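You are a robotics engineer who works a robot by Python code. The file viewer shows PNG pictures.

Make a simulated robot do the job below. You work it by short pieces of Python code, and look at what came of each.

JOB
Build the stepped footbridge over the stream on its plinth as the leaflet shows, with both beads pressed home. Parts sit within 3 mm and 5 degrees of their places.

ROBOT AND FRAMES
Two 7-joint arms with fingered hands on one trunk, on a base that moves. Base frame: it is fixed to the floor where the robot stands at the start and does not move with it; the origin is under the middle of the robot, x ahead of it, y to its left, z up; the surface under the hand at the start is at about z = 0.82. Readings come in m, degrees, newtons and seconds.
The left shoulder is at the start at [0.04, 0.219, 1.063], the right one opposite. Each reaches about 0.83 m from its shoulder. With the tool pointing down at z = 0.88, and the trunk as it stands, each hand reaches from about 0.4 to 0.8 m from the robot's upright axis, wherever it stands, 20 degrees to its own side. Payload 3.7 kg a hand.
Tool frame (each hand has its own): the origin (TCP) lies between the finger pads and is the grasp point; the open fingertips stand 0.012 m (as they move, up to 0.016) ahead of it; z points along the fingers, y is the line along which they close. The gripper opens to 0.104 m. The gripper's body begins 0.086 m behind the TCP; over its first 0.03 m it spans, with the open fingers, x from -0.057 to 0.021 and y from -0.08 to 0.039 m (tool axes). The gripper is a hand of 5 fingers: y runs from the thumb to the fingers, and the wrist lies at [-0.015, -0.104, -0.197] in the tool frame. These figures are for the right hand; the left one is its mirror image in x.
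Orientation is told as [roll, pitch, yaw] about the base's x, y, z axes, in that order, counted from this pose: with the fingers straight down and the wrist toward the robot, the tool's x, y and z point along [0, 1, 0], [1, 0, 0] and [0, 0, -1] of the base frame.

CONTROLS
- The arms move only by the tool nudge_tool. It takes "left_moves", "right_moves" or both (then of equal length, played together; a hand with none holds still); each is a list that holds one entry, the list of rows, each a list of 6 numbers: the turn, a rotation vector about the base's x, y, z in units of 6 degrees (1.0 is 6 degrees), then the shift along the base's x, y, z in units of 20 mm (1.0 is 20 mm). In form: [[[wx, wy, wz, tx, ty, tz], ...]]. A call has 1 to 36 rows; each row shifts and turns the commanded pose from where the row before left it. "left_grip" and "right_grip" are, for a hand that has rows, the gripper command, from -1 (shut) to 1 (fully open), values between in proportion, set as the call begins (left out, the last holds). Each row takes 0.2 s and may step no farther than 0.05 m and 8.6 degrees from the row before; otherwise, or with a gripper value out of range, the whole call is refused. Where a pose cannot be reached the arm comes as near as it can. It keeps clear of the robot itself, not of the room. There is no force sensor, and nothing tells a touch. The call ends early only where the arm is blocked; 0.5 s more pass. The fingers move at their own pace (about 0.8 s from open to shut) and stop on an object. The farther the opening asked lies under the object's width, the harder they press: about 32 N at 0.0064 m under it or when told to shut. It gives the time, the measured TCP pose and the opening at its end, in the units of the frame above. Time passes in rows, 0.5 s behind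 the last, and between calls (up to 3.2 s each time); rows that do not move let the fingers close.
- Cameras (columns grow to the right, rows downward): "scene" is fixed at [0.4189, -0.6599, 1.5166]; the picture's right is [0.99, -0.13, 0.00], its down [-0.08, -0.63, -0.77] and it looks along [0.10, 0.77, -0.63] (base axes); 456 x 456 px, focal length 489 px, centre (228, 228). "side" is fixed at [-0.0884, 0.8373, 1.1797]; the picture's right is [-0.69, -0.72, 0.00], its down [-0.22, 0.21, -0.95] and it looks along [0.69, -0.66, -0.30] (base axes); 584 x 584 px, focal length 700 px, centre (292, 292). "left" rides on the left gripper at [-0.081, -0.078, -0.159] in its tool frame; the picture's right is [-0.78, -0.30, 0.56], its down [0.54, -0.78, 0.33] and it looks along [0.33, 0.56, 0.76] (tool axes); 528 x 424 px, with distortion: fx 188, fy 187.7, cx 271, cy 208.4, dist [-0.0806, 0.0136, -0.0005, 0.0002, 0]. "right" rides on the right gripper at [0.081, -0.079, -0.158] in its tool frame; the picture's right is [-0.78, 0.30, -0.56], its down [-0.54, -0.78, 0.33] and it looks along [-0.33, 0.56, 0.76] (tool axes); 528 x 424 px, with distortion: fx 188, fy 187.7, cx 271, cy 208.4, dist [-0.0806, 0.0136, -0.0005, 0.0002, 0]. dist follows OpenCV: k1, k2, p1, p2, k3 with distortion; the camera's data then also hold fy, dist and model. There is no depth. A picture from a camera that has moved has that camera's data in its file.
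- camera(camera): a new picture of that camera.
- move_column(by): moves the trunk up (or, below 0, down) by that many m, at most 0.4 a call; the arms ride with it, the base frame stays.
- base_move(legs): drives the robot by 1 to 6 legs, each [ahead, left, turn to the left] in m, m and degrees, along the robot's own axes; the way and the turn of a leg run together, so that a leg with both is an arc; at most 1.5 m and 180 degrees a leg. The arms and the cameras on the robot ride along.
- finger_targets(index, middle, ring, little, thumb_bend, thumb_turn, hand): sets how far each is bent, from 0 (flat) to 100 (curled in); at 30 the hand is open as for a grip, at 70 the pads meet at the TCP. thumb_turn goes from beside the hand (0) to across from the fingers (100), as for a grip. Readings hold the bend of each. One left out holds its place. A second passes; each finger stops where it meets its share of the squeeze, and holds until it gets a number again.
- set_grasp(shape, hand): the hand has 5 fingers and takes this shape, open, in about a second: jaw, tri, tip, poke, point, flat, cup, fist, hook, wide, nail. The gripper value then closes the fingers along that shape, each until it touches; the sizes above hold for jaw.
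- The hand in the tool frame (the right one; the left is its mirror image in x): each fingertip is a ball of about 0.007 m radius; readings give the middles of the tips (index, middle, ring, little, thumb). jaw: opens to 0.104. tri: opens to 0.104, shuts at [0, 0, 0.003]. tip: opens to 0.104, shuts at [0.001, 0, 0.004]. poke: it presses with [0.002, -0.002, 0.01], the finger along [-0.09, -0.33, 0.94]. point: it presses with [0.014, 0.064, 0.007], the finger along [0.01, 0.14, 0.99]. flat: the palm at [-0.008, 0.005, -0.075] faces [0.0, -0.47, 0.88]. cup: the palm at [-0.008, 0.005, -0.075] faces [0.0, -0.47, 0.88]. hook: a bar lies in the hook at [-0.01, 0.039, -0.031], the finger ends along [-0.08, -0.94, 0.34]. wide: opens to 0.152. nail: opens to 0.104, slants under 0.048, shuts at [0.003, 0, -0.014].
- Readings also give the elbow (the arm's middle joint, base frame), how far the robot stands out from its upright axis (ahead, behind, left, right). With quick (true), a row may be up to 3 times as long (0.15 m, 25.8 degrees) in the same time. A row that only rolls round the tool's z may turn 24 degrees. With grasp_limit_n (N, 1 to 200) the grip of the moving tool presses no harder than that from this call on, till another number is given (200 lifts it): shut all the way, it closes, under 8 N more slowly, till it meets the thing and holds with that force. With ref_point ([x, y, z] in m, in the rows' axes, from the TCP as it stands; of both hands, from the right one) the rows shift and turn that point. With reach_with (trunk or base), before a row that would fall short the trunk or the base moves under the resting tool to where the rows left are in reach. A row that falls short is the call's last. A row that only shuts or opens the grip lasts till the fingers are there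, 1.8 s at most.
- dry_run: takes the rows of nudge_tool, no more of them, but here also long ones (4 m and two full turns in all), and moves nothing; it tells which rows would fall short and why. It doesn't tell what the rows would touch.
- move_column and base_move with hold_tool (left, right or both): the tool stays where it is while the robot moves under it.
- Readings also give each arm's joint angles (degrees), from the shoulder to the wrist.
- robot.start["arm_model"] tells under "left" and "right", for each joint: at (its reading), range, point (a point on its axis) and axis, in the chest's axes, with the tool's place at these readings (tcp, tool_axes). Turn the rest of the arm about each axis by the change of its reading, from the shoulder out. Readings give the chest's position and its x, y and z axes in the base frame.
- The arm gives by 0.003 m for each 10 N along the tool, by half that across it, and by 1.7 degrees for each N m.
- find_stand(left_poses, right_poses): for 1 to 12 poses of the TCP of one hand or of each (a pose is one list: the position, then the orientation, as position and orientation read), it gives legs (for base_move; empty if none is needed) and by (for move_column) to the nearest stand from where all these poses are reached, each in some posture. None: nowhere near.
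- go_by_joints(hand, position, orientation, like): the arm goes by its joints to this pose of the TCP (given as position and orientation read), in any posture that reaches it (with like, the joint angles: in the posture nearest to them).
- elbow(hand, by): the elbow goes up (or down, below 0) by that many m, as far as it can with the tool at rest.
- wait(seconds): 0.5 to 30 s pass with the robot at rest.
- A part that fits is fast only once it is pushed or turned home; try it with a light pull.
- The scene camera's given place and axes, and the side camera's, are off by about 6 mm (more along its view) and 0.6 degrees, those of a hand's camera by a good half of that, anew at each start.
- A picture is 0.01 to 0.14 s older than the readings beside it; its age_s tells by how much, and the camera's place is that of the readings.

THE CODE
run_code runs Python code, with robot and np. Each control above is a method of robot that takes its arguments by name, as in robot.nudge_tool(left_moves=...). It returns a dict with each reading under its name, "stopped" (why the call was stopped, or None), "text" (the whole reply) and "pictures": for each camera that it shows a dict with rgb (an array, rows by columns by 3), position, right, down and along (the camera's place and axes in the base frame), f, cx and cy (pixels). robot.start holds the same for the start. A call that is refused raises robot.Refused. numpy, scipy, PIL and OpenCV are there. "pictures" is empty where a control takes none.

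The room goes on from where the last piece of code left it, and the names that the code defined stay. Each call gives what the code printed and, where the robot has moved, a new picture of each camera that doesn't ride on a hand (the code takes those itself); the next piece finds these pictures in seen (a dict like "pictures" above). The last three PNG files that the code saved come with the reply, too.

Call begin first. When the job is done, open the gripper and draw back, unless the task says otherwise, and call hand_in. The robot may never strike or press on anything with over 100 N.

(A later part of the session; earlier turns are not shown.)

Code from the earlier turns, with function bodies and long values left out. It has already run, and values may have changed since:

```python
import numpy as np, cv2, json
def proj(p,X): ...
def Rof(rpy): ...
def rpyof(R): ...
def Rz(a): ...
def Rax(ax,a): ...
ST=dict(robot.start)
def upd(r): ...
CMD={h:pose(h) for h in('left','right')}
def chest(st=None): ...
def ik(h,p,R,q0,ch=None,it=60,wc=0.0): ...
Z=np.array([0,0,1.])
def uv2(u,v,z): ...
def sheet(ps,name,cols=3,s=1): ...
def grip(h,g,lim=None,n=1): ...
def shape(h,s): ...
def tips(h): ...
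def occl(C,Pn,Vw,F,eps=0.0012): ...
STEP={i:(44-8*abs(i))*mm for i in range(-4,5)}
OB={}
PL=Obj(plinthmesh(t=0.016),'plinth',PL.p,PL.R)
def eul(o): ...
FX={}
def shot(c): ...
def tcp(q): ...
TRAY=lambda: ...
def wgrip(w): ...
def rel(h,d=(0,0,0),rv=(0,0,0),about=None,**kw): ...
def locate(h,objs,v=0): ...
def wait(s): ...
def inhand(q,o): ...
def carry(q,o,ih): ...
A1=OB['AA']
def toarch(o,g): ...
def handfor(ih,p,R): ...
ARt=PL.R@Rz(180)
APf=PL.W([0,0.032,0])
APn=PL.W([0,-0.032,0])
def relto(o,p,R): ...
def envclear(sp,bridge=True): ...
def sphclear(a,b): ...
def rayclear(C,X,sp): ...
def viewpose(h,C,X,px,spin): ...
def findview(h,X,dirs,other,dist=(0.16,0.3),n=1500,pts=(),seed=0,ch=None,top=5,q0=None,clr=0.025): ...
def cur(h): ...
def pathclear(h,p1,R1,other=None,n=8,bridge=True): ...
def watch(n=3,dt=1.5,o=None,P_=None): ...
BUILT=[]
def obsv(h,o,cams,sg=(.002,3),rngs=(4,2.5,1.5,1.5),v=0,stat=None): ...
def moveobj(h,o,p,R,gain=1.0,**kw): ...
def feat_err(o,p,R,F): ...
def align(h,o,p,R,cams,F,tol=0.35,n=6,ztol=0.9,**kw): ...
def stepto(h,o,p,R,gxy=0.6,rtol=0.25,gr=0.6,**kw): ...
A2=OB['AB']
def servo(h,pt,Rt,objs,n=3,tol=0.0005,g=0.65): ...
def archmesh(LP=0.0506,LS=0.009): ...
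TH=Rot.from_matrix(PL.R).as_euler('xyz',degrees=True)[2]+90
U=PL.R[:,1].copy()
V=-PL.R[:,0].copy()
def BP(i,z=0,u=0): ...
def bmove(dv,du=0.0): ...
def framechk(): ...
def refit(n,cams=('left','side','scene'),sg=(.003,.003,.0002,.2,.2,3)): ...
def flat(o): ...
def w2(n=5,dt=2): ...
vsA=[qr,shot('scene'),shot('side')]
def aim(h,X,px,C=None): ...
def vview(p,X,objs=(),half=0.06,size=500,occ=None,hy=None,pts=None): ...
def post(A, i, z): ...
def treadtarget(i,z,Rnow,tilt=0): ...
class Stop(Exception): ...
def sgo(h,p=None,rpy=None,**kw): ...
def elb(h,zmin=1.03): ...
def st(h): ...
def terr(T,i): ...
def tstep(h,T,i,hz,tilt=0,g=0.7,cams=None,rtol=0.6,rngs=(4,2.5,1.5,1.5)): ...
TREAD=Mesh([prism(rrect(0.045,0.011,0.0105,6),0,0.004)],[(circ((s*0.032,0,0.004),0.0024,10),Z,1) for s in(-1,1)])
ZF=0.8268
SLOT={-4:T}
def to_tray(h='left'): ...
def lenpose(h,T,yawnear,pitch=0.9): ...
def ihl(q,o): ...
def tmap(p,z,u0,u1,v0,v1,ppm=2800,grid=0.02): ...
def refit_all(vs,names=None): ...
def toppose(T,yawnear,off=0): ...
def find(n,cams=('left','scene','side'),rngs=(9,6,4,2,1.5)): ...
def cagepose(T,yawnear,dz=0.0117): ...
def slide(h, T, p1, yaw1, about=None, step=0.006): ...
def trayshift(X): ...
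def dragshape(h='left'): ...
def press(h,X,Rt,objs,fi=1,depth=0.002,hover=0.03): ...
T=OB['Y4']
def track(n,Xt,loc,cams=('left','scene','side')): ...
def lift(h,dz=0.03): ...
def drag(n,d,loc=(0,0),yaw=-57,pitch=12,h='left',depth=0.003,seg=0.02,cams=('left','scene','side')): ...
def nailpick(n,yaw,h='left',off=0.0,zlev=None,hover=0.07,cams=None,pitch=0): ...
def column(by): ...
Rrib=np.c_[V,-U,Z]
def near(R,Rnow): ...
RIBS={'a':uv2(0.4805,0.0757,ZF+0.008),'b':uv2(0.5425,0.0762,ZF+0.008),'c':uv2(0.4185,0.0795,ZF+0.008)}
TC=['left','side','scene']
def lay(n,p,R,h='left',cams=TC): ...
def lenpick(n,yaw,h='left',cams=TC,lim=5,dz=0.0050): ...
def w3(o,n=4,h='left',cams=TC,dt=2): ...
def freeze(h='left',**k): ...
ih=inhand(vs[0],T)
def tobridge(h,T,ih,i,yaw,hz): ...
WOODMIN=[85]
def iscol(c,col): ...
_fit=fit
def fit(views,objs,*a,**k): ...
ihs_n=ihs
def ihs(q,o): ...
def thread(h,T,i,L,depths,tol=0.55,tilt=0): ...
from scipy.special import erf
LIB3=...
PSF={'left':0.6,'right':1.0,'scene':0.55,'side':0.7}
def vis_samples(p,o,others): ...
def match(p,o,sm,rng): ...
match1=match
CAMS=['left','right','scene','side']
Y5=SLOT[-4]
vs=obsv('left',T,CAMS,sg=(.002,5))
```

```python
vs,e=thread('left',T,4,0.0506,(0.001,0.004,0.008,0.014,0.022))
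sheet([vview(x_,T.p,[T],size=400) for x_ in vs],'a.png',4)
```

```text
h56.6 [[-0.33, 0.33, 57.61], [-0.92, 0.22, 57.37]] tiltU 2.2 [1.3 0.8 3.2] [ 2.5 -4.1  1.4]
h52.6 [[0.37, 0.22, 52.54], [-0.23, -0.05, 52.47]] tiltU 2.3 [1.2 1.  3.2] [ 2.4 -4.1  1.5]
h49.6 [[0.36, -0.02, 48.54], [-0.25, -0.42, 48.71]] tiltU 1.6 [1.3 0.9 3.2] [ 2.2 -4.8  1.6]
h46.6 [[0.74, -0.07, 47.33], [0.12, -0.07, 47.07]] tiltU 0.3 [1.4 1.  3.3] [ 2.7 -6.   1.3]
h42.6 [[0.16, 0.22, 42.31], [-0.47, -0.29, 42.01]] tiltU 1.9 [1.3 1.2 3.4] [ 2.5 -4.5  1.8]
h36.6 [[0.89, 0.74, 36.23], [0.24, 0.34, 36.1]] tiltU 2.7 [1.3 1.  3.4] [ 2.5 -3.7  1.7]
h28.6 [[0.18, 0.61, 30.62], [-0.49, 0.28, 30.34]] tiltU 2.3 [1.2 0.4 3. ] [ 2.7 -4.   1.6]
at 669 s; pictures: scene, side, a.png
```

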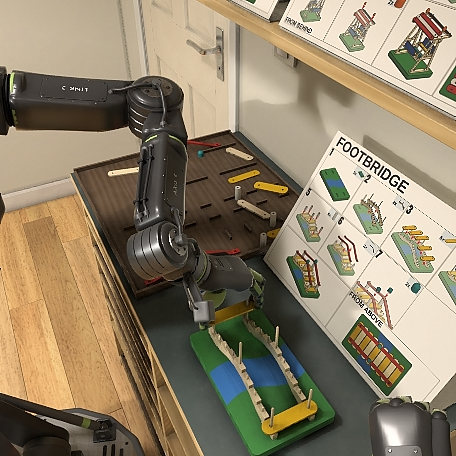

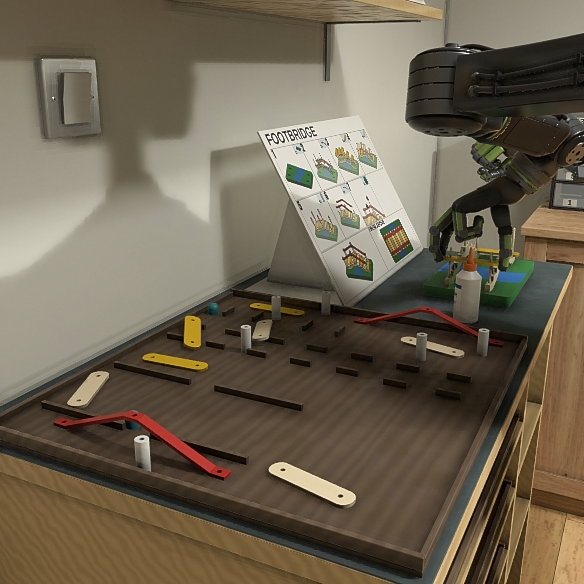

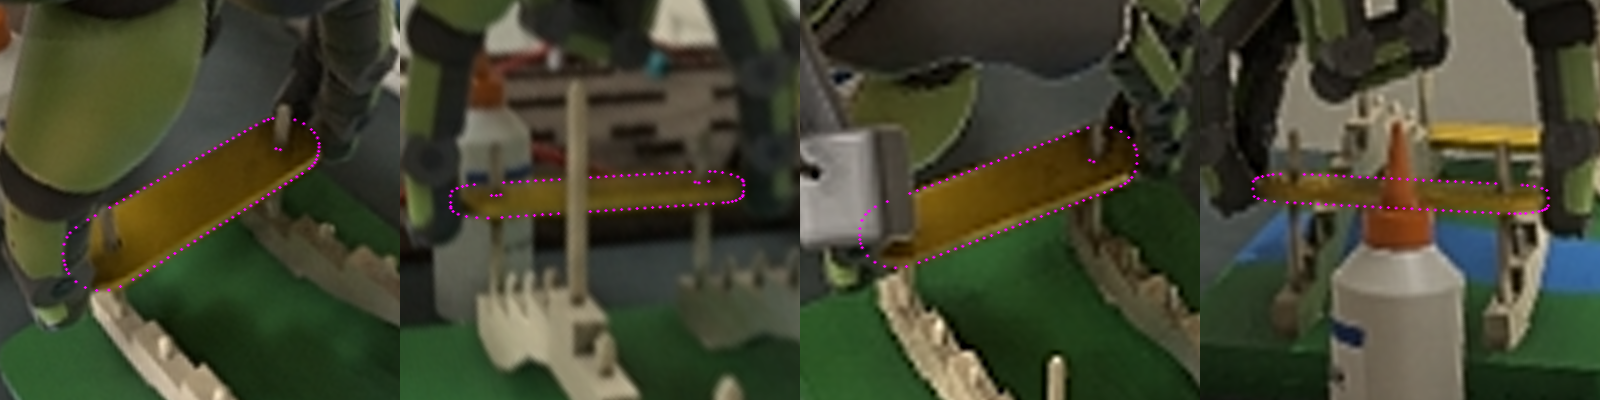

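```python
def release_tread(h,T,i,w=1,up=0.075):
    grip(h,w,lim=200); wait(0.5); rel(h,(0,0,0.02),step=0.007,v=False); rel(h,(0,0,up-0.02),step=0.015,v=False)
    T.p,T.R=treadtarget(i,STEP[i],T.R)
    vs=obsv(h,T,CAMS[:3],sg=(.002,4)); print('seated',terr(T,i).round(2).tolist(),'tilt',np.degrees(np.arcsin(-T.R[:,2]@V)).round(1))
    if T not in BUILT: BUILT.append(T)
    SLOT[i]=T; return vs
vs=release_tread('left',T,4)
sheet([vview(x_,T.p,[T],size=400) for x_ in vs],'a.png',4)
```

```text
seated [[0.39, 0.71, -0.6], [-0.36, -0.21, 0.08]] tilt 0.5
at 677 s; pictures: scene, side, a.png
```

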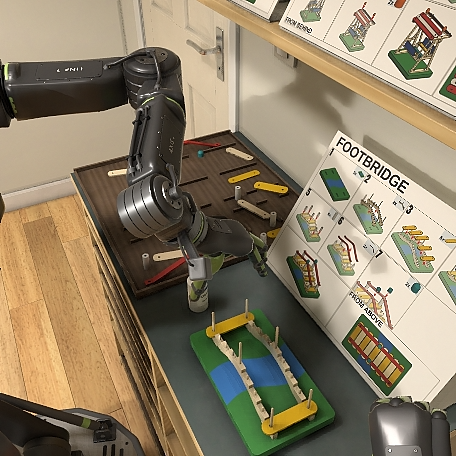

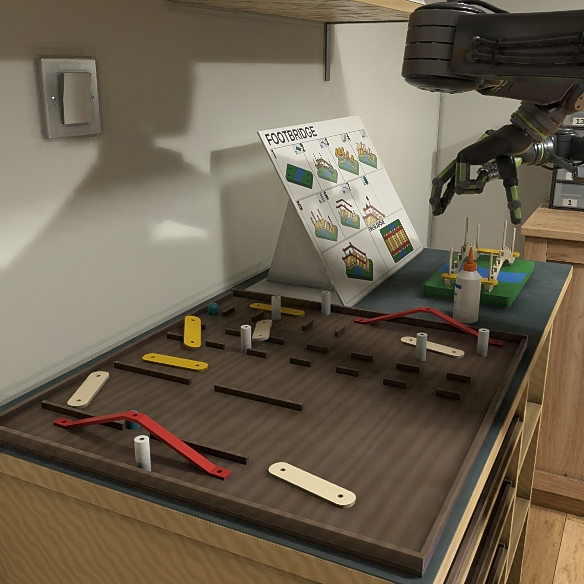

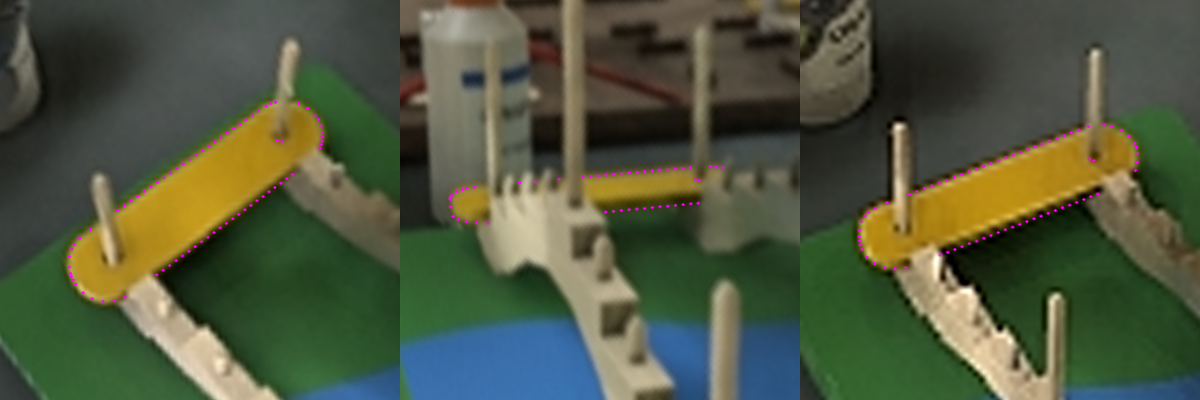

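```python
c0,A0=chest()
for d in(0,0.06,0.12):
  for dz in(0,-0.12):
    out=[]
    for i in(2,0,-2,-4):
        q=ST['left_joint angles']
        r_=[]
        for z in(0.14,0.04):
            q,e,mg=ik('left',BP(i,z),Rof([0,0,TH]),q,(c0-d*V+dz*Z,A0),it=50,wc=0.4); r_.append('%d'%mg if e<1e-3 else 'X')
        out.append('%d:%s'%(i,'/'.join(r_)))
    print(d,dz,out)
def to_tray(h='left'):
    p,R=CMD[h]; sgo(h,np.r_[p[:2],0.995],R); sgo(h,uv2(0.48,0.05,0.99),(0,0,0)); st(h)
to_tray()
def dragshape(h='left'):
    grip(h,1,lim=200); shape(h,'flat')
    for k in range(3):
        upd(robot.finger_targets(hand=h,index=100,middle=4,ring=100,little=100))
        if ST[h+'_bend'][0]>95: break
    print(ST[h+'_bend'],(tips(h)*1000).round(1).tolist())
dragshape()
sgo('left',uv2(0.52,0.16,0.92),(0,15,TH)); st('left'); vs=find('Y1')
T=OB['Y1']; sg=-np.sign(T.R[:,0]@U)
vs=drag('Y1',-0.075*U-0.006*V,loc=(sg*0.005,0),yaw=TH,pitch=15,depth=0.004,seg=0.025)
```

```text
0 0 ['2:24/21', '0:17/17', '-2:9/8', '-4:X/X']
0 -0.12 ['2:25/24', '0:17/17', '-2:8/9', '-4:X/X']
0.06 0 ['2:24/19', '0:24/20', '-2:19/19', '-4:11/11']
0.06 -0.12 ['2:25/24', '0:25/25', '-2:19/19', '-4:10/11']
0.12 0 ['2:22/18', '0:23/19', '-2:24/20', '-4:21/21']
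0.12 -0.12 ['2:25/22', '0:25/24', '-2:25/25', '-4:21/21']
left [0.434 0.205 0.991] elbow [0.1257, 0.4313, 1.2011] q [101.7, 83.9, -103.9, 134.7, 58.0, -65.3, 58.2] clear (np.float64(0.111), 'tray')
[90.0, 4.0, 97.0, 96.0, 73.0, 11.0] [[-4.5, -16.7, -39.6], [10.8, 100.4, -14.8], [24.3, -15.8, -57.1], [36.5, -16.2, -60.2], [-40.0, 55.4, -46.2]]
left [0.437 0.32  0.921] elbow [0.1182, 0.4319, 1.196] q [94.3, 85.3, -105.5, 112.7, 68.2, -64.9, 52.1] clear (np.float64(0.04), 'tray')
Y1 uv 0.682 0.1708 [   0.     0.  -156.5]
  servo 1 err mm [-0.41 -0.32  0.63] deg [ 0.05  0.11 -0.06] sd [0.08 0.1  0.08]
  pressed: hand [-0.1  0.1 -3.2] tip [0. 0. 0.]
Y1 uv 0.6656 0.1712 [   0.     0.  -156.5]
   finger at [7.5 1.8]
Y1 uv 0.6475 0.1706 [   0.     0.  -156.6]
   finger at [8.2 2.6]
Y1 uv 0.6338 0.1649 [   0.     0.  -156.9]
   finger at [13. -2.]
Y1 uv 0.6165 0.1621 [   0.     0.  -156.8]
   finger at [14.3 -3.3]
at 700 s; pictures: scene, side
```

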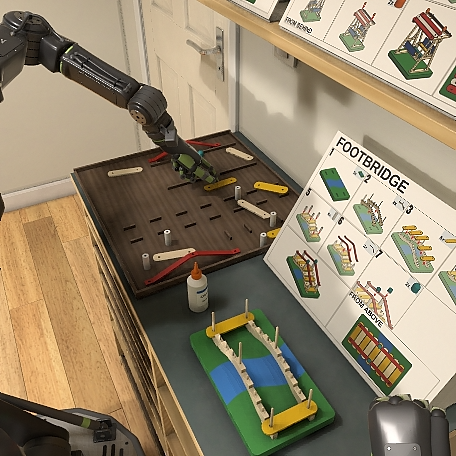

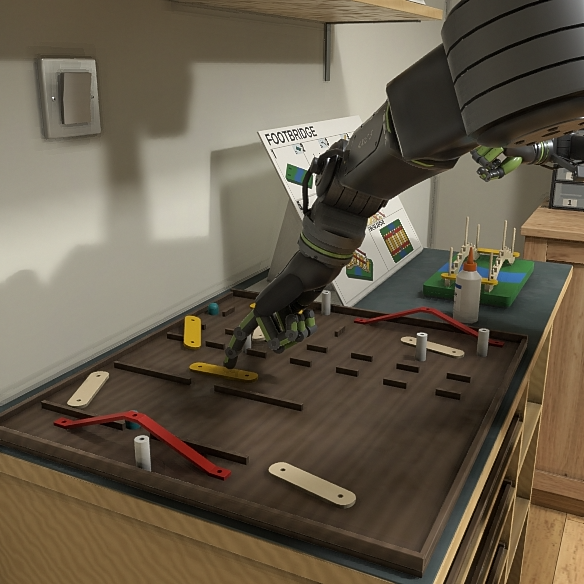

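```python
def dragto(n,uv,yaw,pitch=15,loc=(0,0),maxd=0.09,tol=0.004,n_=4,**k):
    o=OB[n]
    for j in range(n_):
        d=uv2(uv[0],uv[1],ZF)-o.p; d[2]=0; L=np.linalg.norm(d)
        if L<tol: break
        d=d*min(1.1,maxd/L); back=-(o.R.T@d)*0.06
        vs=drag(n,d,loc=(loc[0]+back[0],np.clip(back[1],-0.004,0.004)),yaw=yaw,pitch=pitch,depth=0.004,seg=0.03,**k)
    print(n,'at',round(o.p@U,4),round(o.p@V,4),eul(o))
_find=find
def find(n,cams=('left','scene','side'),rngs=(9,6,4,2,1.5),v=False):
    o=OB[n]; vs=[shot(c) for c in cams]
    fit(vs,[x for x in TRAY() if x is not o]+[o],{o:[.01,.01,.00001,.001,.001,10]},v=0,rngs=rngs)
    if v: print(n,'uv',(o.p@U).round(4),(o.p@V).round(4),eul(o))
    return vs
lift('left',0.025); sgo('left',CMD['left'][0]+0.05*V,(0,15,-15))
dragto('Y1',(0.535,0.160),-15,n_=1); dragto('Y1',(0.445,0.172),-15,n_=2,tol=0.008)
def toshape(s,w,h='left'):
    shape(h,s); grip(h,wgrip(w),lim=200); wait(0.5)
lift('left',0.06); toshape('nail',0.033)
vs=nailpick('Y1',-67,hover=0.05)
def torib(n,rib='a',h='left'):
    o=OB[n]; ih=inhand(locate(h,TRAY()),o); p,R=CMD[h]; sgo(h,np.r_[p[:2],0.885],R,step=0.012)
    RR=near(Rrib,Rof([0,0,TH if h=='left' else TH])@ih[1]); ph,Rh=handfor(ih,RIBS[rib],RR); sgo(h,np.r_[ph[:2],0.885],Rh,astep=4); sgo(h,ph+0.03*Z,Rh,step=0.012)
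    carry(locate(h,TRAY()),o,ih); return lay(n,RIBS[rib],Rrib,h)
vs=torib('Y1')
sheet([vview(x_,T.p,[T],0.07,400,occ=[]) for x_ in vs],'a.png',3)
```

```text
servo 1 err mm [0.62 0.   0.5 ] deg [0.26 0.14 0.06] sd [0.11 0.12 0.11]
  pressed: hand [-0.2  1.6 -3.4] tip [-0.7  0.7 -0.7]
   finger at [-0.9  3.6]
   finger at [8.6 0.4]
   finger at [ 3.7 -3.4]
Y1 at 0.5362 0.1568 [   0.     0.  -156.4]
  servo 2 err mm [-0.05 -0.25  0.95] deg [0.26 0.12 0.04] sd [0.08 0.12 0.07]
  pressed: hand [ 0.9  0.4 -4. ] tip [-2.7 -0.4 -2.7]
   finger at [11.6 12.8]
  servo 1 err mm [ 0.34  0.47 -0.5 ] deg [0.24 0.13 0.03] sd [0.08 0.11 0.08]
  pressed: hand [-0.2  0.4 -2.1] tip [0.1 0.9 0.6]
   finger at [17.3 -2.8]
   finger at [19.3 -0.3]
   finger at [34.7  5.5]
Y1 at 0.4758 0.1825 [   0.     0.  -152.4]
  servo 1 err mm [-0.1   1.21 -0.25] deg [ 0.08  0.02 -0.32] sd [0.11 0.08 0.09]
  servo 2 err mm [-0.27 -1.13 -0.73] deg [ 0.08  0.08 -0.28] sd [0.12 0.09 0.11]
  down [ 0.3  1.1 -0.7]
  w 0.0167
   (array([-2.7, -1.2, -6.6]), array([5.6, 0.7, 1.5]))
  lifted w 0.0164 0.0175 (array([-2.7, -1.7, -5.7]), array([-1.8,  5. ,  1.3])) z 14.6
  laid (array([-10.94,  -3.17,  -0.08]), array([ 0.53, -0.  ,  2.13]))
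at 756 s; pictures: scene, side, a.png
```

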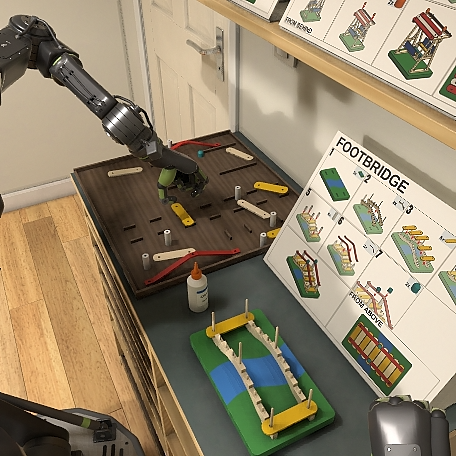

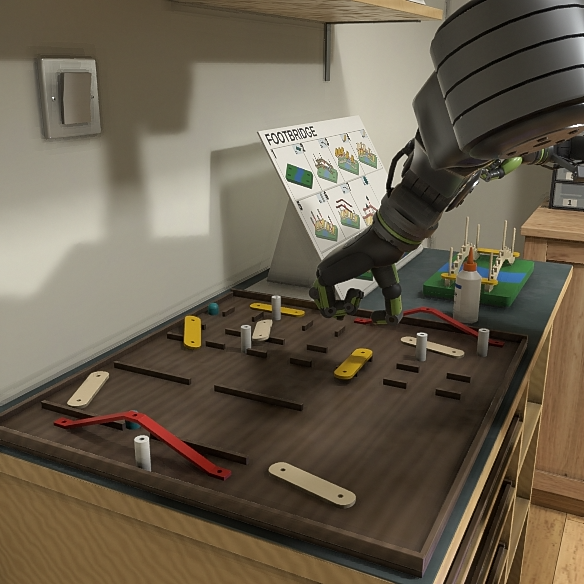

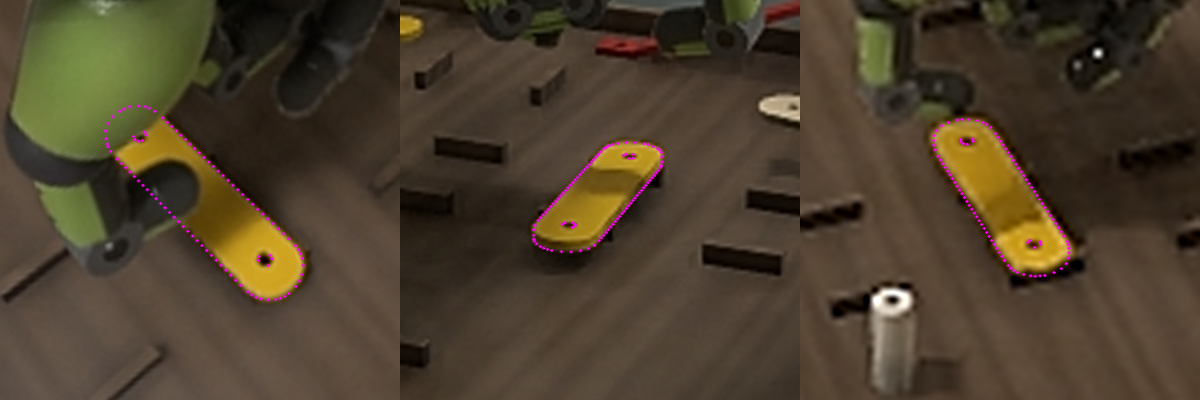

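```python
lift('left',0.02)
vs=lenpick('Y1',-71); freeze(); vs=w3(T,1,dt=1); ih=inhand(vs[0],T)
vs=tobridge('left',T,ih,2,TH,0.016)
sheet([vview(x_,T.p-0.01*Z,[T],size=400) for x_ in vs],'a.png',4)
```

```text
servo 1 err mm [-0.43  0.87 -0.88] deg [ 0.11 -0.07 -0.07] sd [0.27 0.13 0.41]
  servo 2 err mm [-0.39  0.2  -0.  ] deg [ 0.08  0.02 -0.15] sd [0.26 0.14 0.38]
  w 0.0838 [[-9.0, 48.7, 4.0], [9.2, 49.1, 3.4], [0.1, -49.0, 3.5]]
   (array([-0.1,  0.6,  4.2]), array([ 1.2, -1.2, -1. ]))
  lifted 0.0838 (array([-0.1,  0.6,  4.3]), array([ 1.2, -0.6, -0.9])) z 17.1
(array([0.1, 0.6, 4.5]), array([ 1.1, -1.1, -0.8])) 0.0838 [[-9.0, 48.7, 4.0], [9.2, 49.1, 3.4], [0.1, -49.0, 3.5]]
(np.float64(0.030259988878168748), 'bridge')
left [ 0.504 -0.156  0.994] elbow [0.3911, 0.1134, 1.1916] q [89.5, 2.6, -90.8, 96.0, 53.5, -104.0, 107.8] clear (np.float64(0.087), 'shelf')
left [ 0.504 -0.154  0.903] elbow [0.3856, 0.1121, 1.1462] q [80.9, 2.1, -98.3, 93.2, 45.0, -97.5, 111.2] clear (np.float64(0.062), 'table')
 fit 0y:41/75(0.28) 0p:287/327(0.17) 0w:165/246(0.16) 0w:196/234(0.16) 0y:73/74(0.19) 0y:12/49(0.18) 1y:51/87(0.33) 1p:145/237(0.10) 1w:143/249(0.26) 1w:181/218(0.22) 1y:86/86(0.10) 1y:41/49(0.11) 2y:43/66(0.28) 2p:252/321(0.09) 2w:195/256(0.18) 2w:212/258(0.24) 2y:81/83(0.11) 2y:37/46(0.06) 3y:62/85(0.19) 3p:181/337(0.17) 3w:71/181(1.43) 3w:101/180(0.53) 3y:14/31(0.22) 3y:45/87(0.23)
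[[2.5, 0.7, 29.6], [2.1, 1.2, 29.6]] (array([0.3, 0.5, 4.5]), array([ 1.6, -0.5, -1.1])) [0.13 0.13 0.11 0.6  0.2  0.21]
at 783 s; pictures: scene, side, a.png
```

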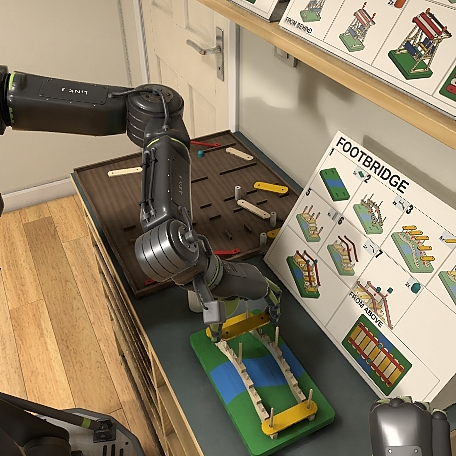

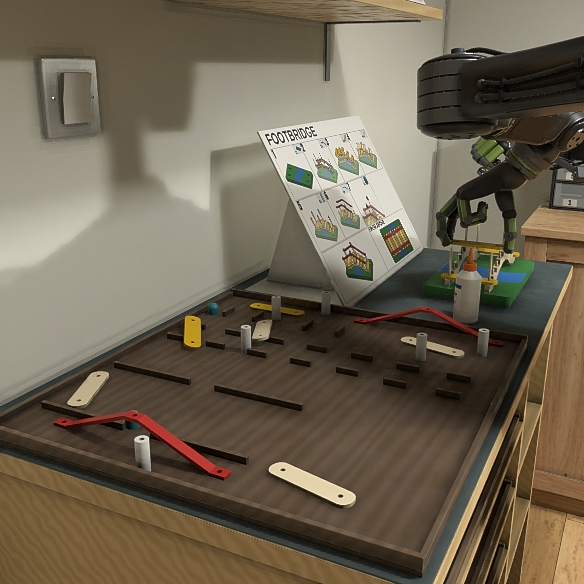

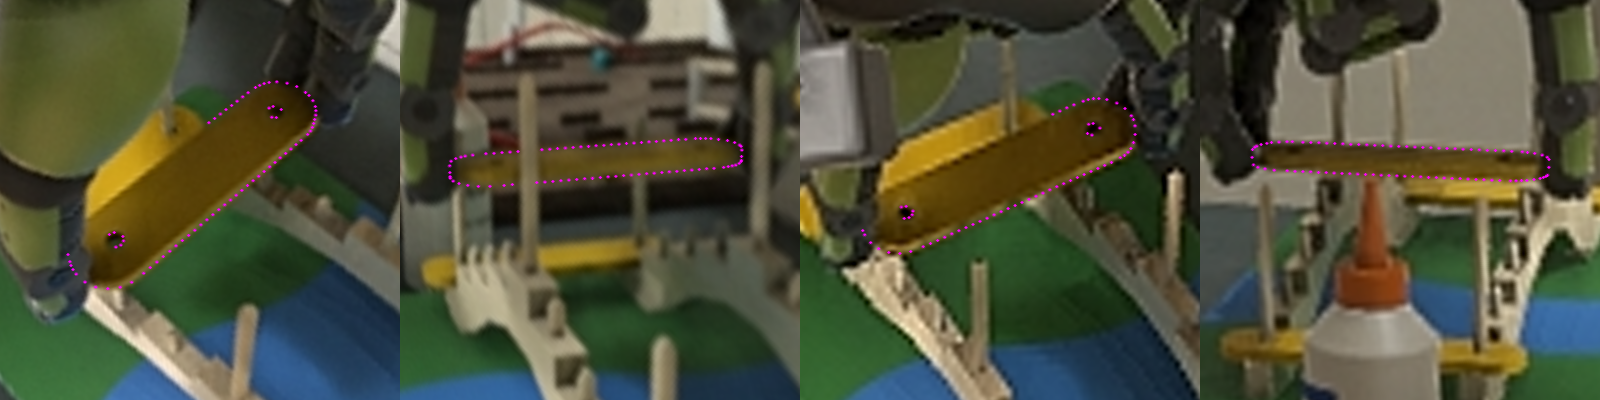

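```python
vs,e=thread('left',T,2,0.009,(0.001,0.004,0.0068))
im=[vview(x_,T.p,[T],size=400) for x_ in vs[:2]]
if e[:,2].max()<4.5:
    vs=release_tread('left',T,2,up=0.085)
sheet(im+[vview(x_,T.p,[T],size=400) for x_ in vs[:2]],'a.png',4)
```

```text
h15.0 [[1.21, -0.93, 14.98], [0.78, -0.34, 14.91]] tiltU -1.1 [0.1 0.6 4.6] [ 1.7 -2.3 -1.2]
h11.0 [[0.57, 0.17, 11.48], [0.14, 0.4, 11.72]] tiltU -0.4 [0.1 0.7 4.6] [ 1.4 -1.7 -0.8]
h11.0 [[0.32, -0.46, 10.97], [-0.12, -0.49, 11.5]] tiltU 0.4 [0.2 0.8 4.7] [ 1.1 -0.9 -0.6]
h8.0 [[0.38, -0.34, 8.15], [-0.06, -0.37, 8.58]] tiltU 0.1 [0.1 0.7 4.6] [ 1.2 -1.2 -0.6]
h5.0 [[0.61, -0.38, 5.3], [0.16, -0.06, 5.47]] tiltU 1.0 [-0.   0.5  4.2] [ 1.4 -0.2 -0.9]
h2.2 [[-0.1, 0.26, 1.37], [-0.56, 0.42, 1.45]] tiltU -0.1 [-0.   0.6  4.5] [ 1.  -1.4 -0.9]
seated [[0.03, 0.28, -0.03], [-0.43, 0.06, 0.12]] tilt 0.9
at 796 s; pictures: scene, side, a.png
```

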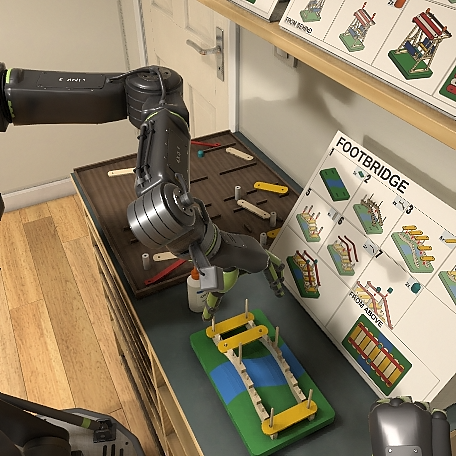

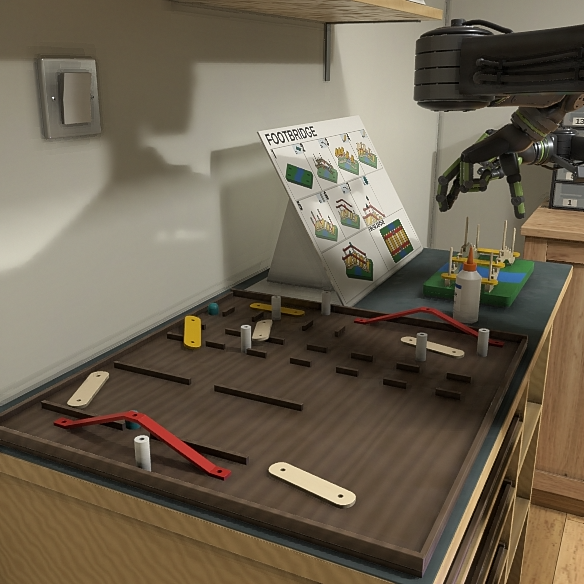

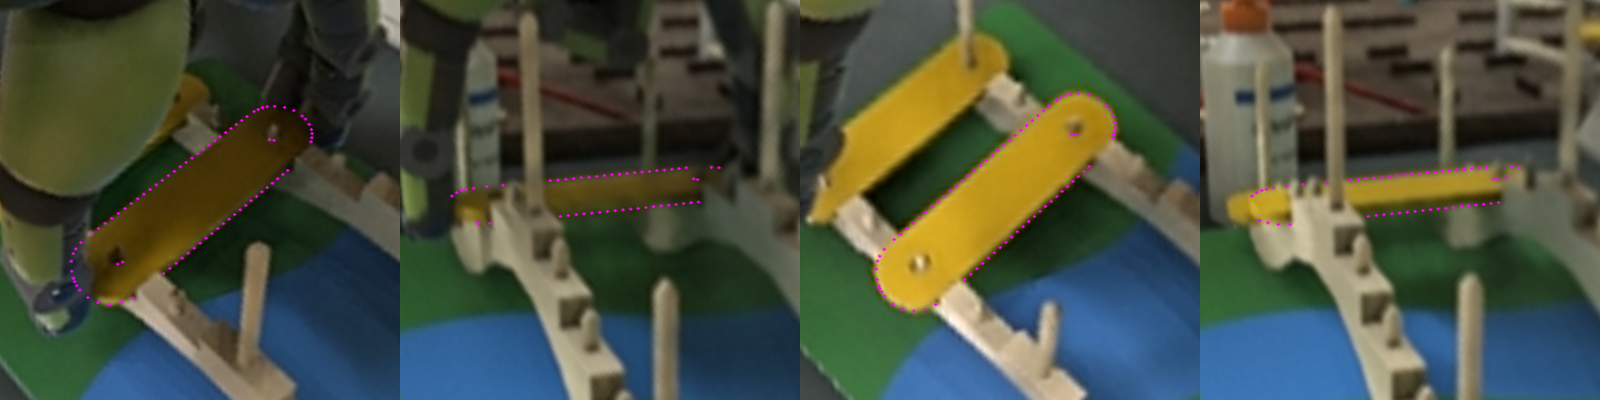

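```python
to_tray(); toshape('tip',0.031)
T=OB['Y2']; sgo('left',uv2(0.62,0.12,0.92),(0,0,30)); vs=obsv('left',T,TC,stat=[x for x in TRAY() if x is not T],sg=(.003,4)); print(T.p@U,T.p@V,T.p[2]-ZF,eul(T))
TIPC={'left':np.array([-0.0004,-0.0006,0.0036]),'right':np.array([0.0004,-0.0006,0.0036])}
def widthpose(o,yaw,off,h='left',fp=0.8,dz=0.0):
    # tool frame for a fingertip pinch across a tread's width; off: along the tool's x
    ey=o.R[:,1]*np.sign(o.R[:,1]@np.array([np.cos(np.radians(yaw)),np.sin(np.radians(yaw)),0])); ez=-o.R[:,2]; Rt=np.c_[np.cross(ey,ez),ey,ez]
    c=o.W([0,0,0.002])+off*Rt[:,0]+dz*Z
    pit=np.degrees(np.arcsin(ey[2])); Rt=Rt@Rax([1,0,0],pit*(1-fp))
    return c-Rt@TIPC[h],Rt
pt,Rt=widthpose(T,52,-0.010,dz=0.0012); print(rpyof(Rt),[((pt+Rt@t)@np.c_[U,V,Z]-[0,0,ZF]).round(4) for t in tips('left')[[0,4]]])
print(pathclear('left',pt+0.03*Z,Rt)); sgo('left',pt+0.035*Z,Rt); sgo('left',pt+0.018*Z,Rt,step=0.01); q=servo('left',pt+0.018*Z,Rt,TRAY(),2); st('left')
sheet([vview(x_,T.p,[T],0.07,500,occ=[]) for x_ in (q,shot('side'),shot('scene'))],'a.png',3)
```

```text
left [0.44  0.207 0.991] elbow [0.1289, 0.4311, 1.1992] q [91.2, 83.8, -93.3, 133.7, 57.9, -65.5, 57.0] clear (np.float64(0.111), 'tray')
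0.7126101189303762 0.08840053510286194 0.007105100648111762 [-12.9   6.7 143.2]
[ -6.7826 -10.239   54.3663] [array([0.7374, 0.0935, 0.0148]), array([0.699 , 0.0679, 0.0077])]
(np.float64(-0.01041762883995287), 'tray')
  servo 1 err mm [-0.21 -0.32 -0.32] deg [-0.21  0.23 -0.05] sd [0.1  0.1  0.15]
left [0.652 0.311 0.86 ] elbow [0.2925, 0.3403, 1.1358] q [74.9, 48.4, -97.2, 77.2, 32.3, -67.3, 106.5] clear (np.float64(-0.022), 'tray')
at 810 s; pictures: scene, side, a.png
```

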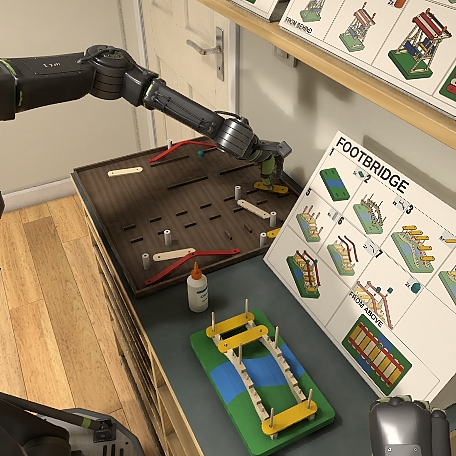

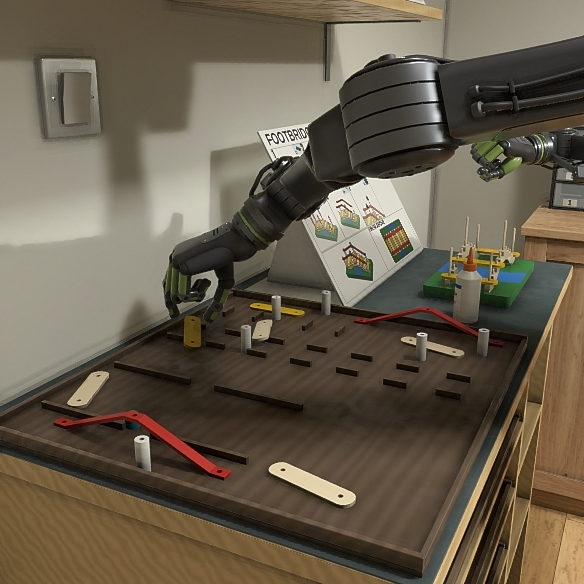

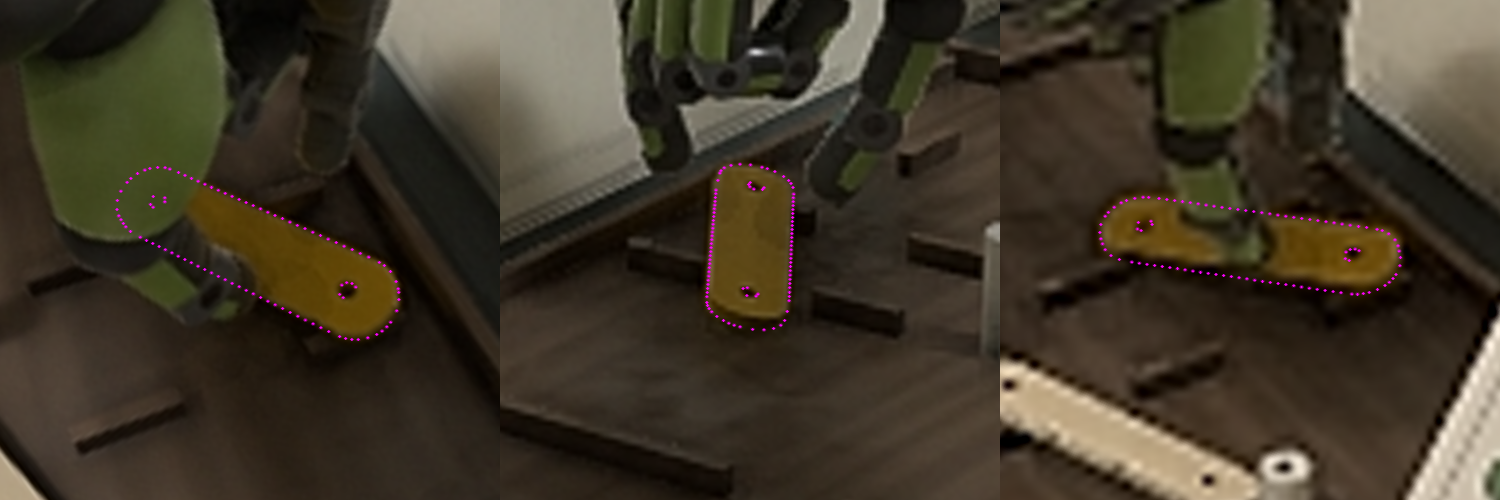

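```python
def closelift(o,pt,Rt,w,h='left',lim=5,down=0.018,cams=TC,up=0.012,frz=True):
    rel(h,(0,0,-down+0.003),step=0.006,v=False); servo(h,pt+0.003*Z,Rt,TRAY(),2); rel(h,(0,0,-0.003),v=False); q=locate(h,TRAY()); print('  down',((tcp(q)[0]-pt)*1000).round(1))
    grip(h,wgrip(w),lim=lim); wait(1); o.gone=True; print('  w',ST[h+'_gripper_width'],(tips(h)[[0,1,4]]*1000).round(1).tolist())
    vs=obsv(h,o,cams,stat=TRAY(),sg=(.003,5)); ih=inhand(vs[0],o); print('  ',ihs(vs[0],o))
    rel(h,(0,0,up),step=0.004,v=False); carry(locate(h,TRAY()),o,ih)
    vs=obsv(h,o,cams,stat=TRAY(),sg=(.003,8),rngs=(7,4,2,1.5)); print('  lifted',ST[h+'_gripper_width'],ihs(vs[0],o),'z',round((o.p[2]-ZF)*1000,1))
    return vs
vs=closelift(T,pt,Rt,0.012)
sheet([vview(x_,T.p,[T],0.07,500,occ=[]) for x_ in vs],'a.png',3)
```

```text
servo 0 err mm [0.44 0.4  0.22] deg [-0.2   0.18 -0.01] sd [0.07 0.06 0.14]
  down [-0.2  0.2  0.9]
  w 0.0181 [[0.6, 14.6, 4.0], [7.6, -2.5, -57.9], [0.0, -18.4, 3.5]]
   (array([ 9.3, -1.3,  6.7]), array([-2.5,  0. , -0.2]))
  lifted 0.0167 (array([ 9.8, -6.2, 20.4]), array([14. ,  1.4, -2.3])) z 4.6
at 815 s; pictures: scene, side, a.png
```

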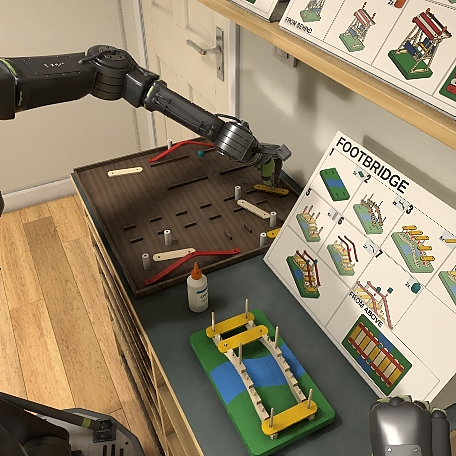

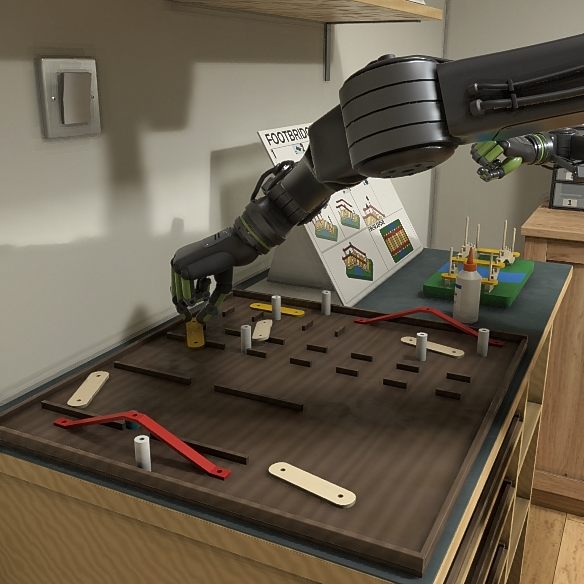

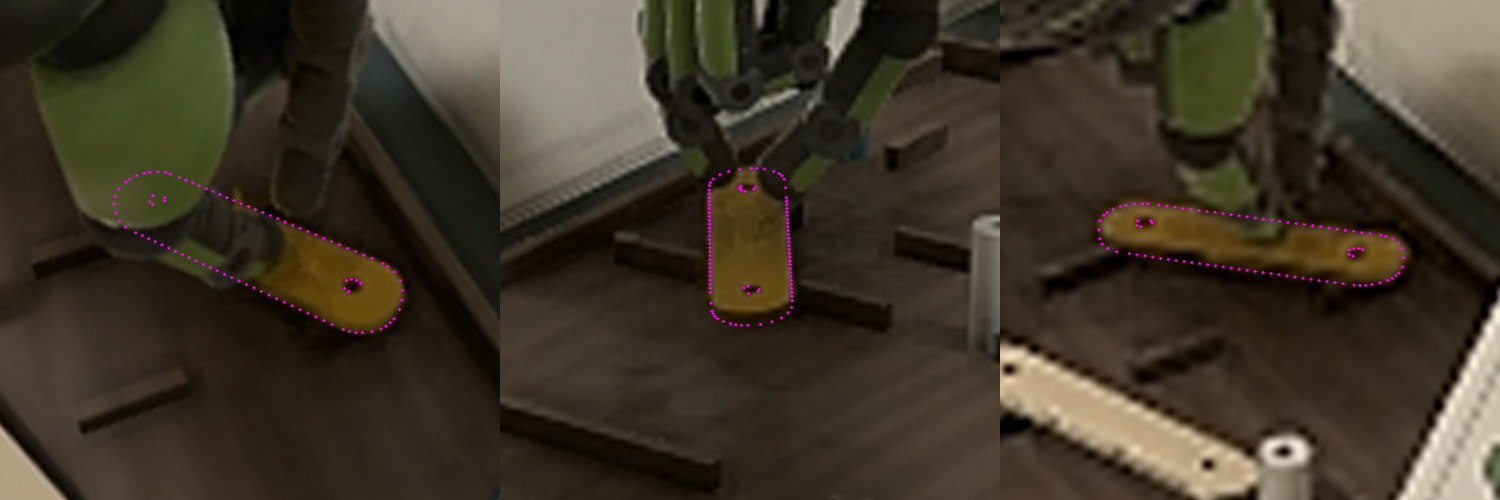

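```python
grip('left',wgrip(0.031),lim=200); lift('left',0.06); T.gone=False
sgo('left',uv2(0.62,0.20,0.93),(0,15,-35)); dragshape()
def refit6(n,sg=(.004,5),rngs=(7,4,2,1.5)):
    o=OB[n]; vs=obsv('left',o,TC,stat=[x for x in TRAY() if x is not o],sg=sg,rngs=rngs); print(n,'uvz',round(o.p@U,4),round(o.p@V,4),round(o.p[2]-ZF,4),eul(o)); return vs
refit6('Y2')
sg=np.sign(T.R[:,0]@V); ax=T.R[:,0]*sg*[1,1,0]; X=T.W([sg*0.018,0,0.004]); print(X[2]-ZF)
press('left',X,Rof([0,15,-35]),TRAY(),depth=0.004,hover=0.02)
for k in range(3):
    rel('left',ax*0.014-0.0008*Z,step=0.004,v=False); T.p=T.p+ax*0.012; vs=refit6('Y2')
lift('left',0.015); vs=refit6('Y2')
sheet([vview(x_,T.p,[T],0.07,400,occ=[]) for x_ in vs],'a.png',3)
```

```text
[87.0, 4.0, 96.0, 96.0, 33.0, 10.0] [[-3.6, -17.7, -29.7], [10.7, 100.4, -15.1], [23.1, -16.2, -57.4], [37.0, -16.0, -59.5], [-39.7, 55.7, -46.1]]
Y2 uvz 0.7104 0.0846 0.0046 [  3.6   5.7 145.8]
0.00681908403270437
  servo 1 err mm [-0.58  0.44 -0.61] deg [-0.26 -0.08 -0.19] sd [0.11 0.1  0.09]
  pressed: hand [ 0.1  0.7 -2.2] tip [-0.6  1.2  0.7]
Y2 uvz 0.7101 0.0849 0.0043 [ -1.7   8.  145.2]
Y2 uvz 0.7099 0.0836 0.0037 [  4.9   5.4 140.8]
Y2 uvz 0.7101 0.0822 0.0031 [  2.6   5.8 143.3]
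Y2 uvz 0.7094 0.0801 0.005 [  2.5   6.2 142.3]
at 836 s; pictures: scene, side, a.png
```

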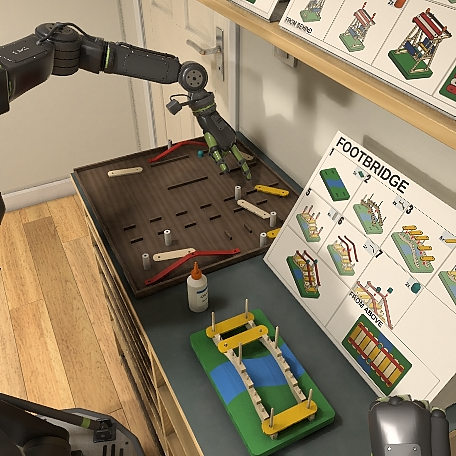

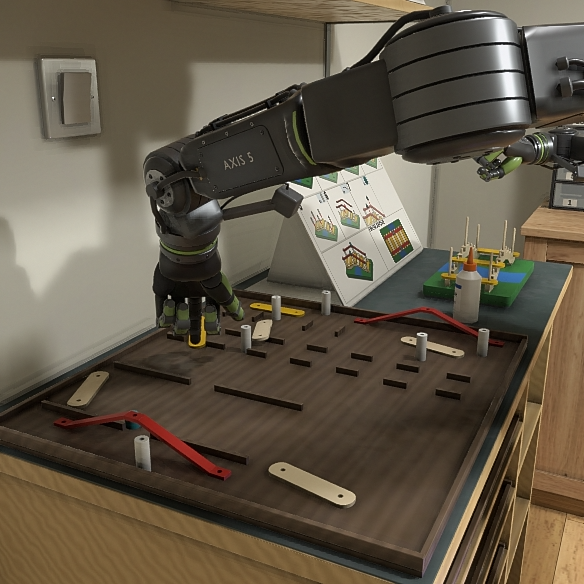

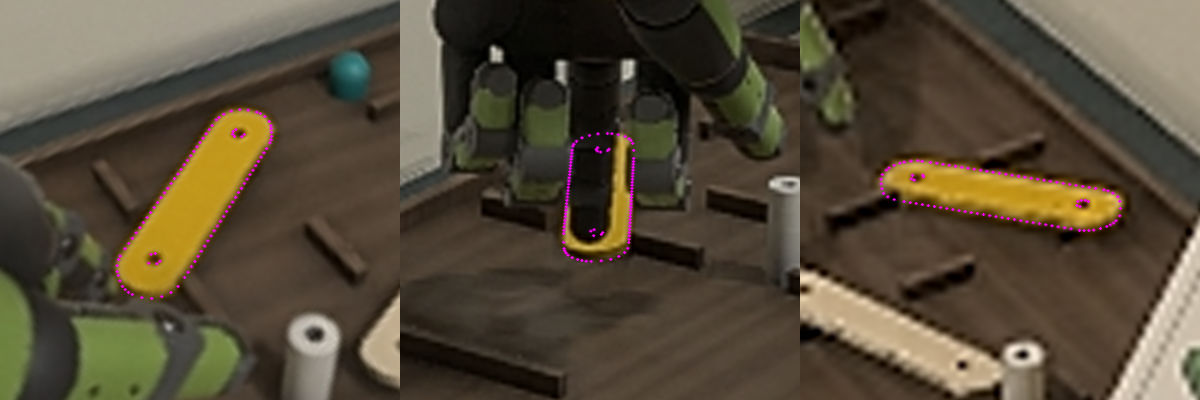

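```python
lift('left',0.05); toshape('tip',0.104); print((tips('left')*1000).round(1).tolist())
PT={'left':np.array([-0.0008,0.0590,0.0024])}
def pushpose(u,v,yaw,pitch=6,hz=0.0088,h='left'):
    Rt=Rof([0,pitch,yaw]); return uv2(u,v,ZF+hz)-Rt@PT[h],Rt
def pushstart(u,v,yaw,pitch=6,hz=0.0088,h='left',hover=0.045):
    pt,Rt=pushpose(u,v,yaw,pitch,hz); sgo(h,pt+hover*Z,Rt); sgo(h,pt+0.018*Z,Rt,step=0.01); servo(h,pt+0.018*Z,Rt,TRAY(),2,0.0007); rel(h,(0,0,-0.018),step=0.006,v=False); servo(h,pt,Rt,TRAY(),1,0.0008)
def pushby(du,dv,h='left'): rel(h,du*U+dv*V,step=0.005,v=False)
pushstart(0.7455,0.0415,-36); T.gone=True
pushby(-0.015,0); T.p=T.p-0.004*U; T.R=Rz(-10)@T.R; refit6('Y2')
pushby(-0.013,0); T.p=T.p-0.004*U; T.R=Rz(-10)@T.R; vs=refit6('Y2')
sheet([vview(x_,T.p,[T],0.07,400,occ=[]) for x_ in vs],'a.png',3)
```

```text
[[-0.1, 59.6, 2.8], [9.3, -3.7, -46.6], [25.1, -6.1, -55.6], [36.0, -8.0, -61.0], [0.0, -59.2, 3.0]]
  servo 2 err mm [-0.32  0.43 -0.64] deg [-0.01  0.06  0.01] sd [0.1  0.08 0.1 ]
  servo 0 err mm [-0.4   0.52 -0.01] deg [ 0.05  0.22 -0.  ] sd [0.07 0.06 0.09]
Y2 uvz 0.7009 0.0864 0.0045 [ -0.9   6.  133.9]
Y2 uvz 0.6967 0.0924 0.0047 [ -1.4   6.4 130.1]
at 846 s; pictures: scene, side, a.png
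```

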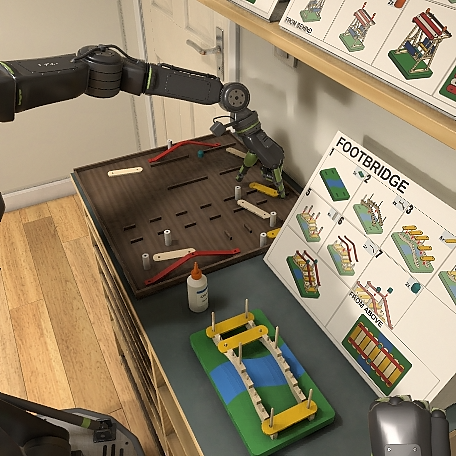

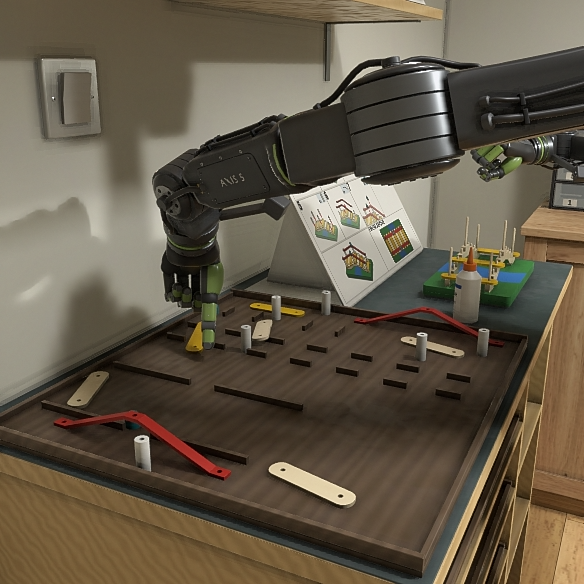

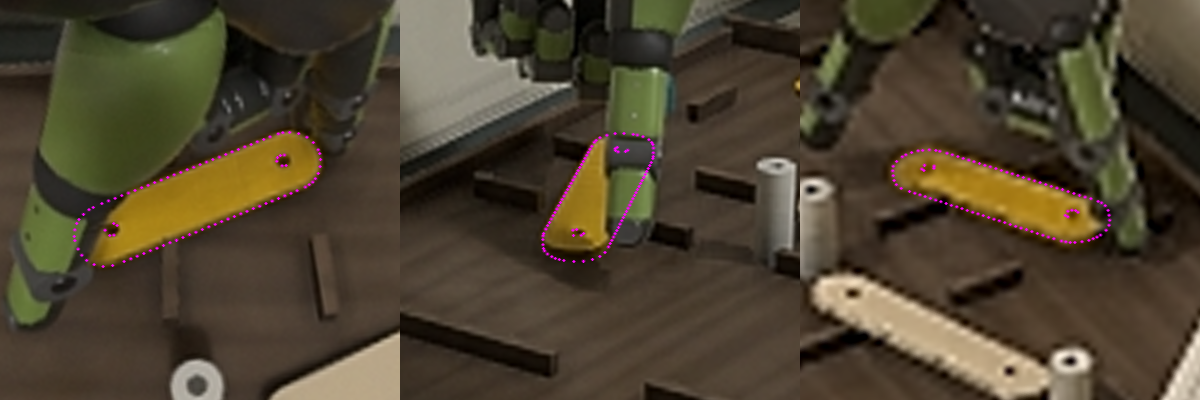

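```python
pushby(-0.003,-0.005); pushby(-0.0115,0); 
pushby(0,0.018); T.p=T.p+0.01*V; T.tilted=False; flat(T); vs=find('Y2',v=True)
for k in range(3):
    e=T.W([0.034*-np.sign(T.R[:,0]@V),0,0]); f=CMD['left'][0]+CMD['left'][1]@PT['left']; q=locate('left',TRAY()); t,R=tcp(q); f=t+R@PT['left']
    tu=np.clip(e@U+0.002,0.693,0.703) if f@V<0.112 else e@U+0.002
    print('end',round(e@U,4),round(e@V,4),'finger',round(f@U,4),round(f@V,4),round(f[2]-ZF,4))
    pushby(tu-f@U,0.018); T.p=T.p+0.017*V; vs=find('Y2',v=True)
sheet([vview(x_,T.p,[T],0.07,400,occ=[]) for x_ in vs],'a.png',3)
```

```text
Y2 uv 0.6999 0.098 [ -0.    0.  135.1]
end 0.7148 0.0674 finger 0.7033 0.0546 0.0095
Y2 uv 0.7003 0.1015 [ -0.   0. 144.]
end 0.7197 0.0736 finger 0.7021 0.0723 0.0086
Y2 uv 0.7002 0.1015 [ -0.   0. 144.]
end 0.7196 0.0736 finger 0.7034 0.0897 0.0095
Y2 uv 0.7001 0.1015 [ -0.    0.  143.6]
at 853 s; pictures: scene, side, a.png
```

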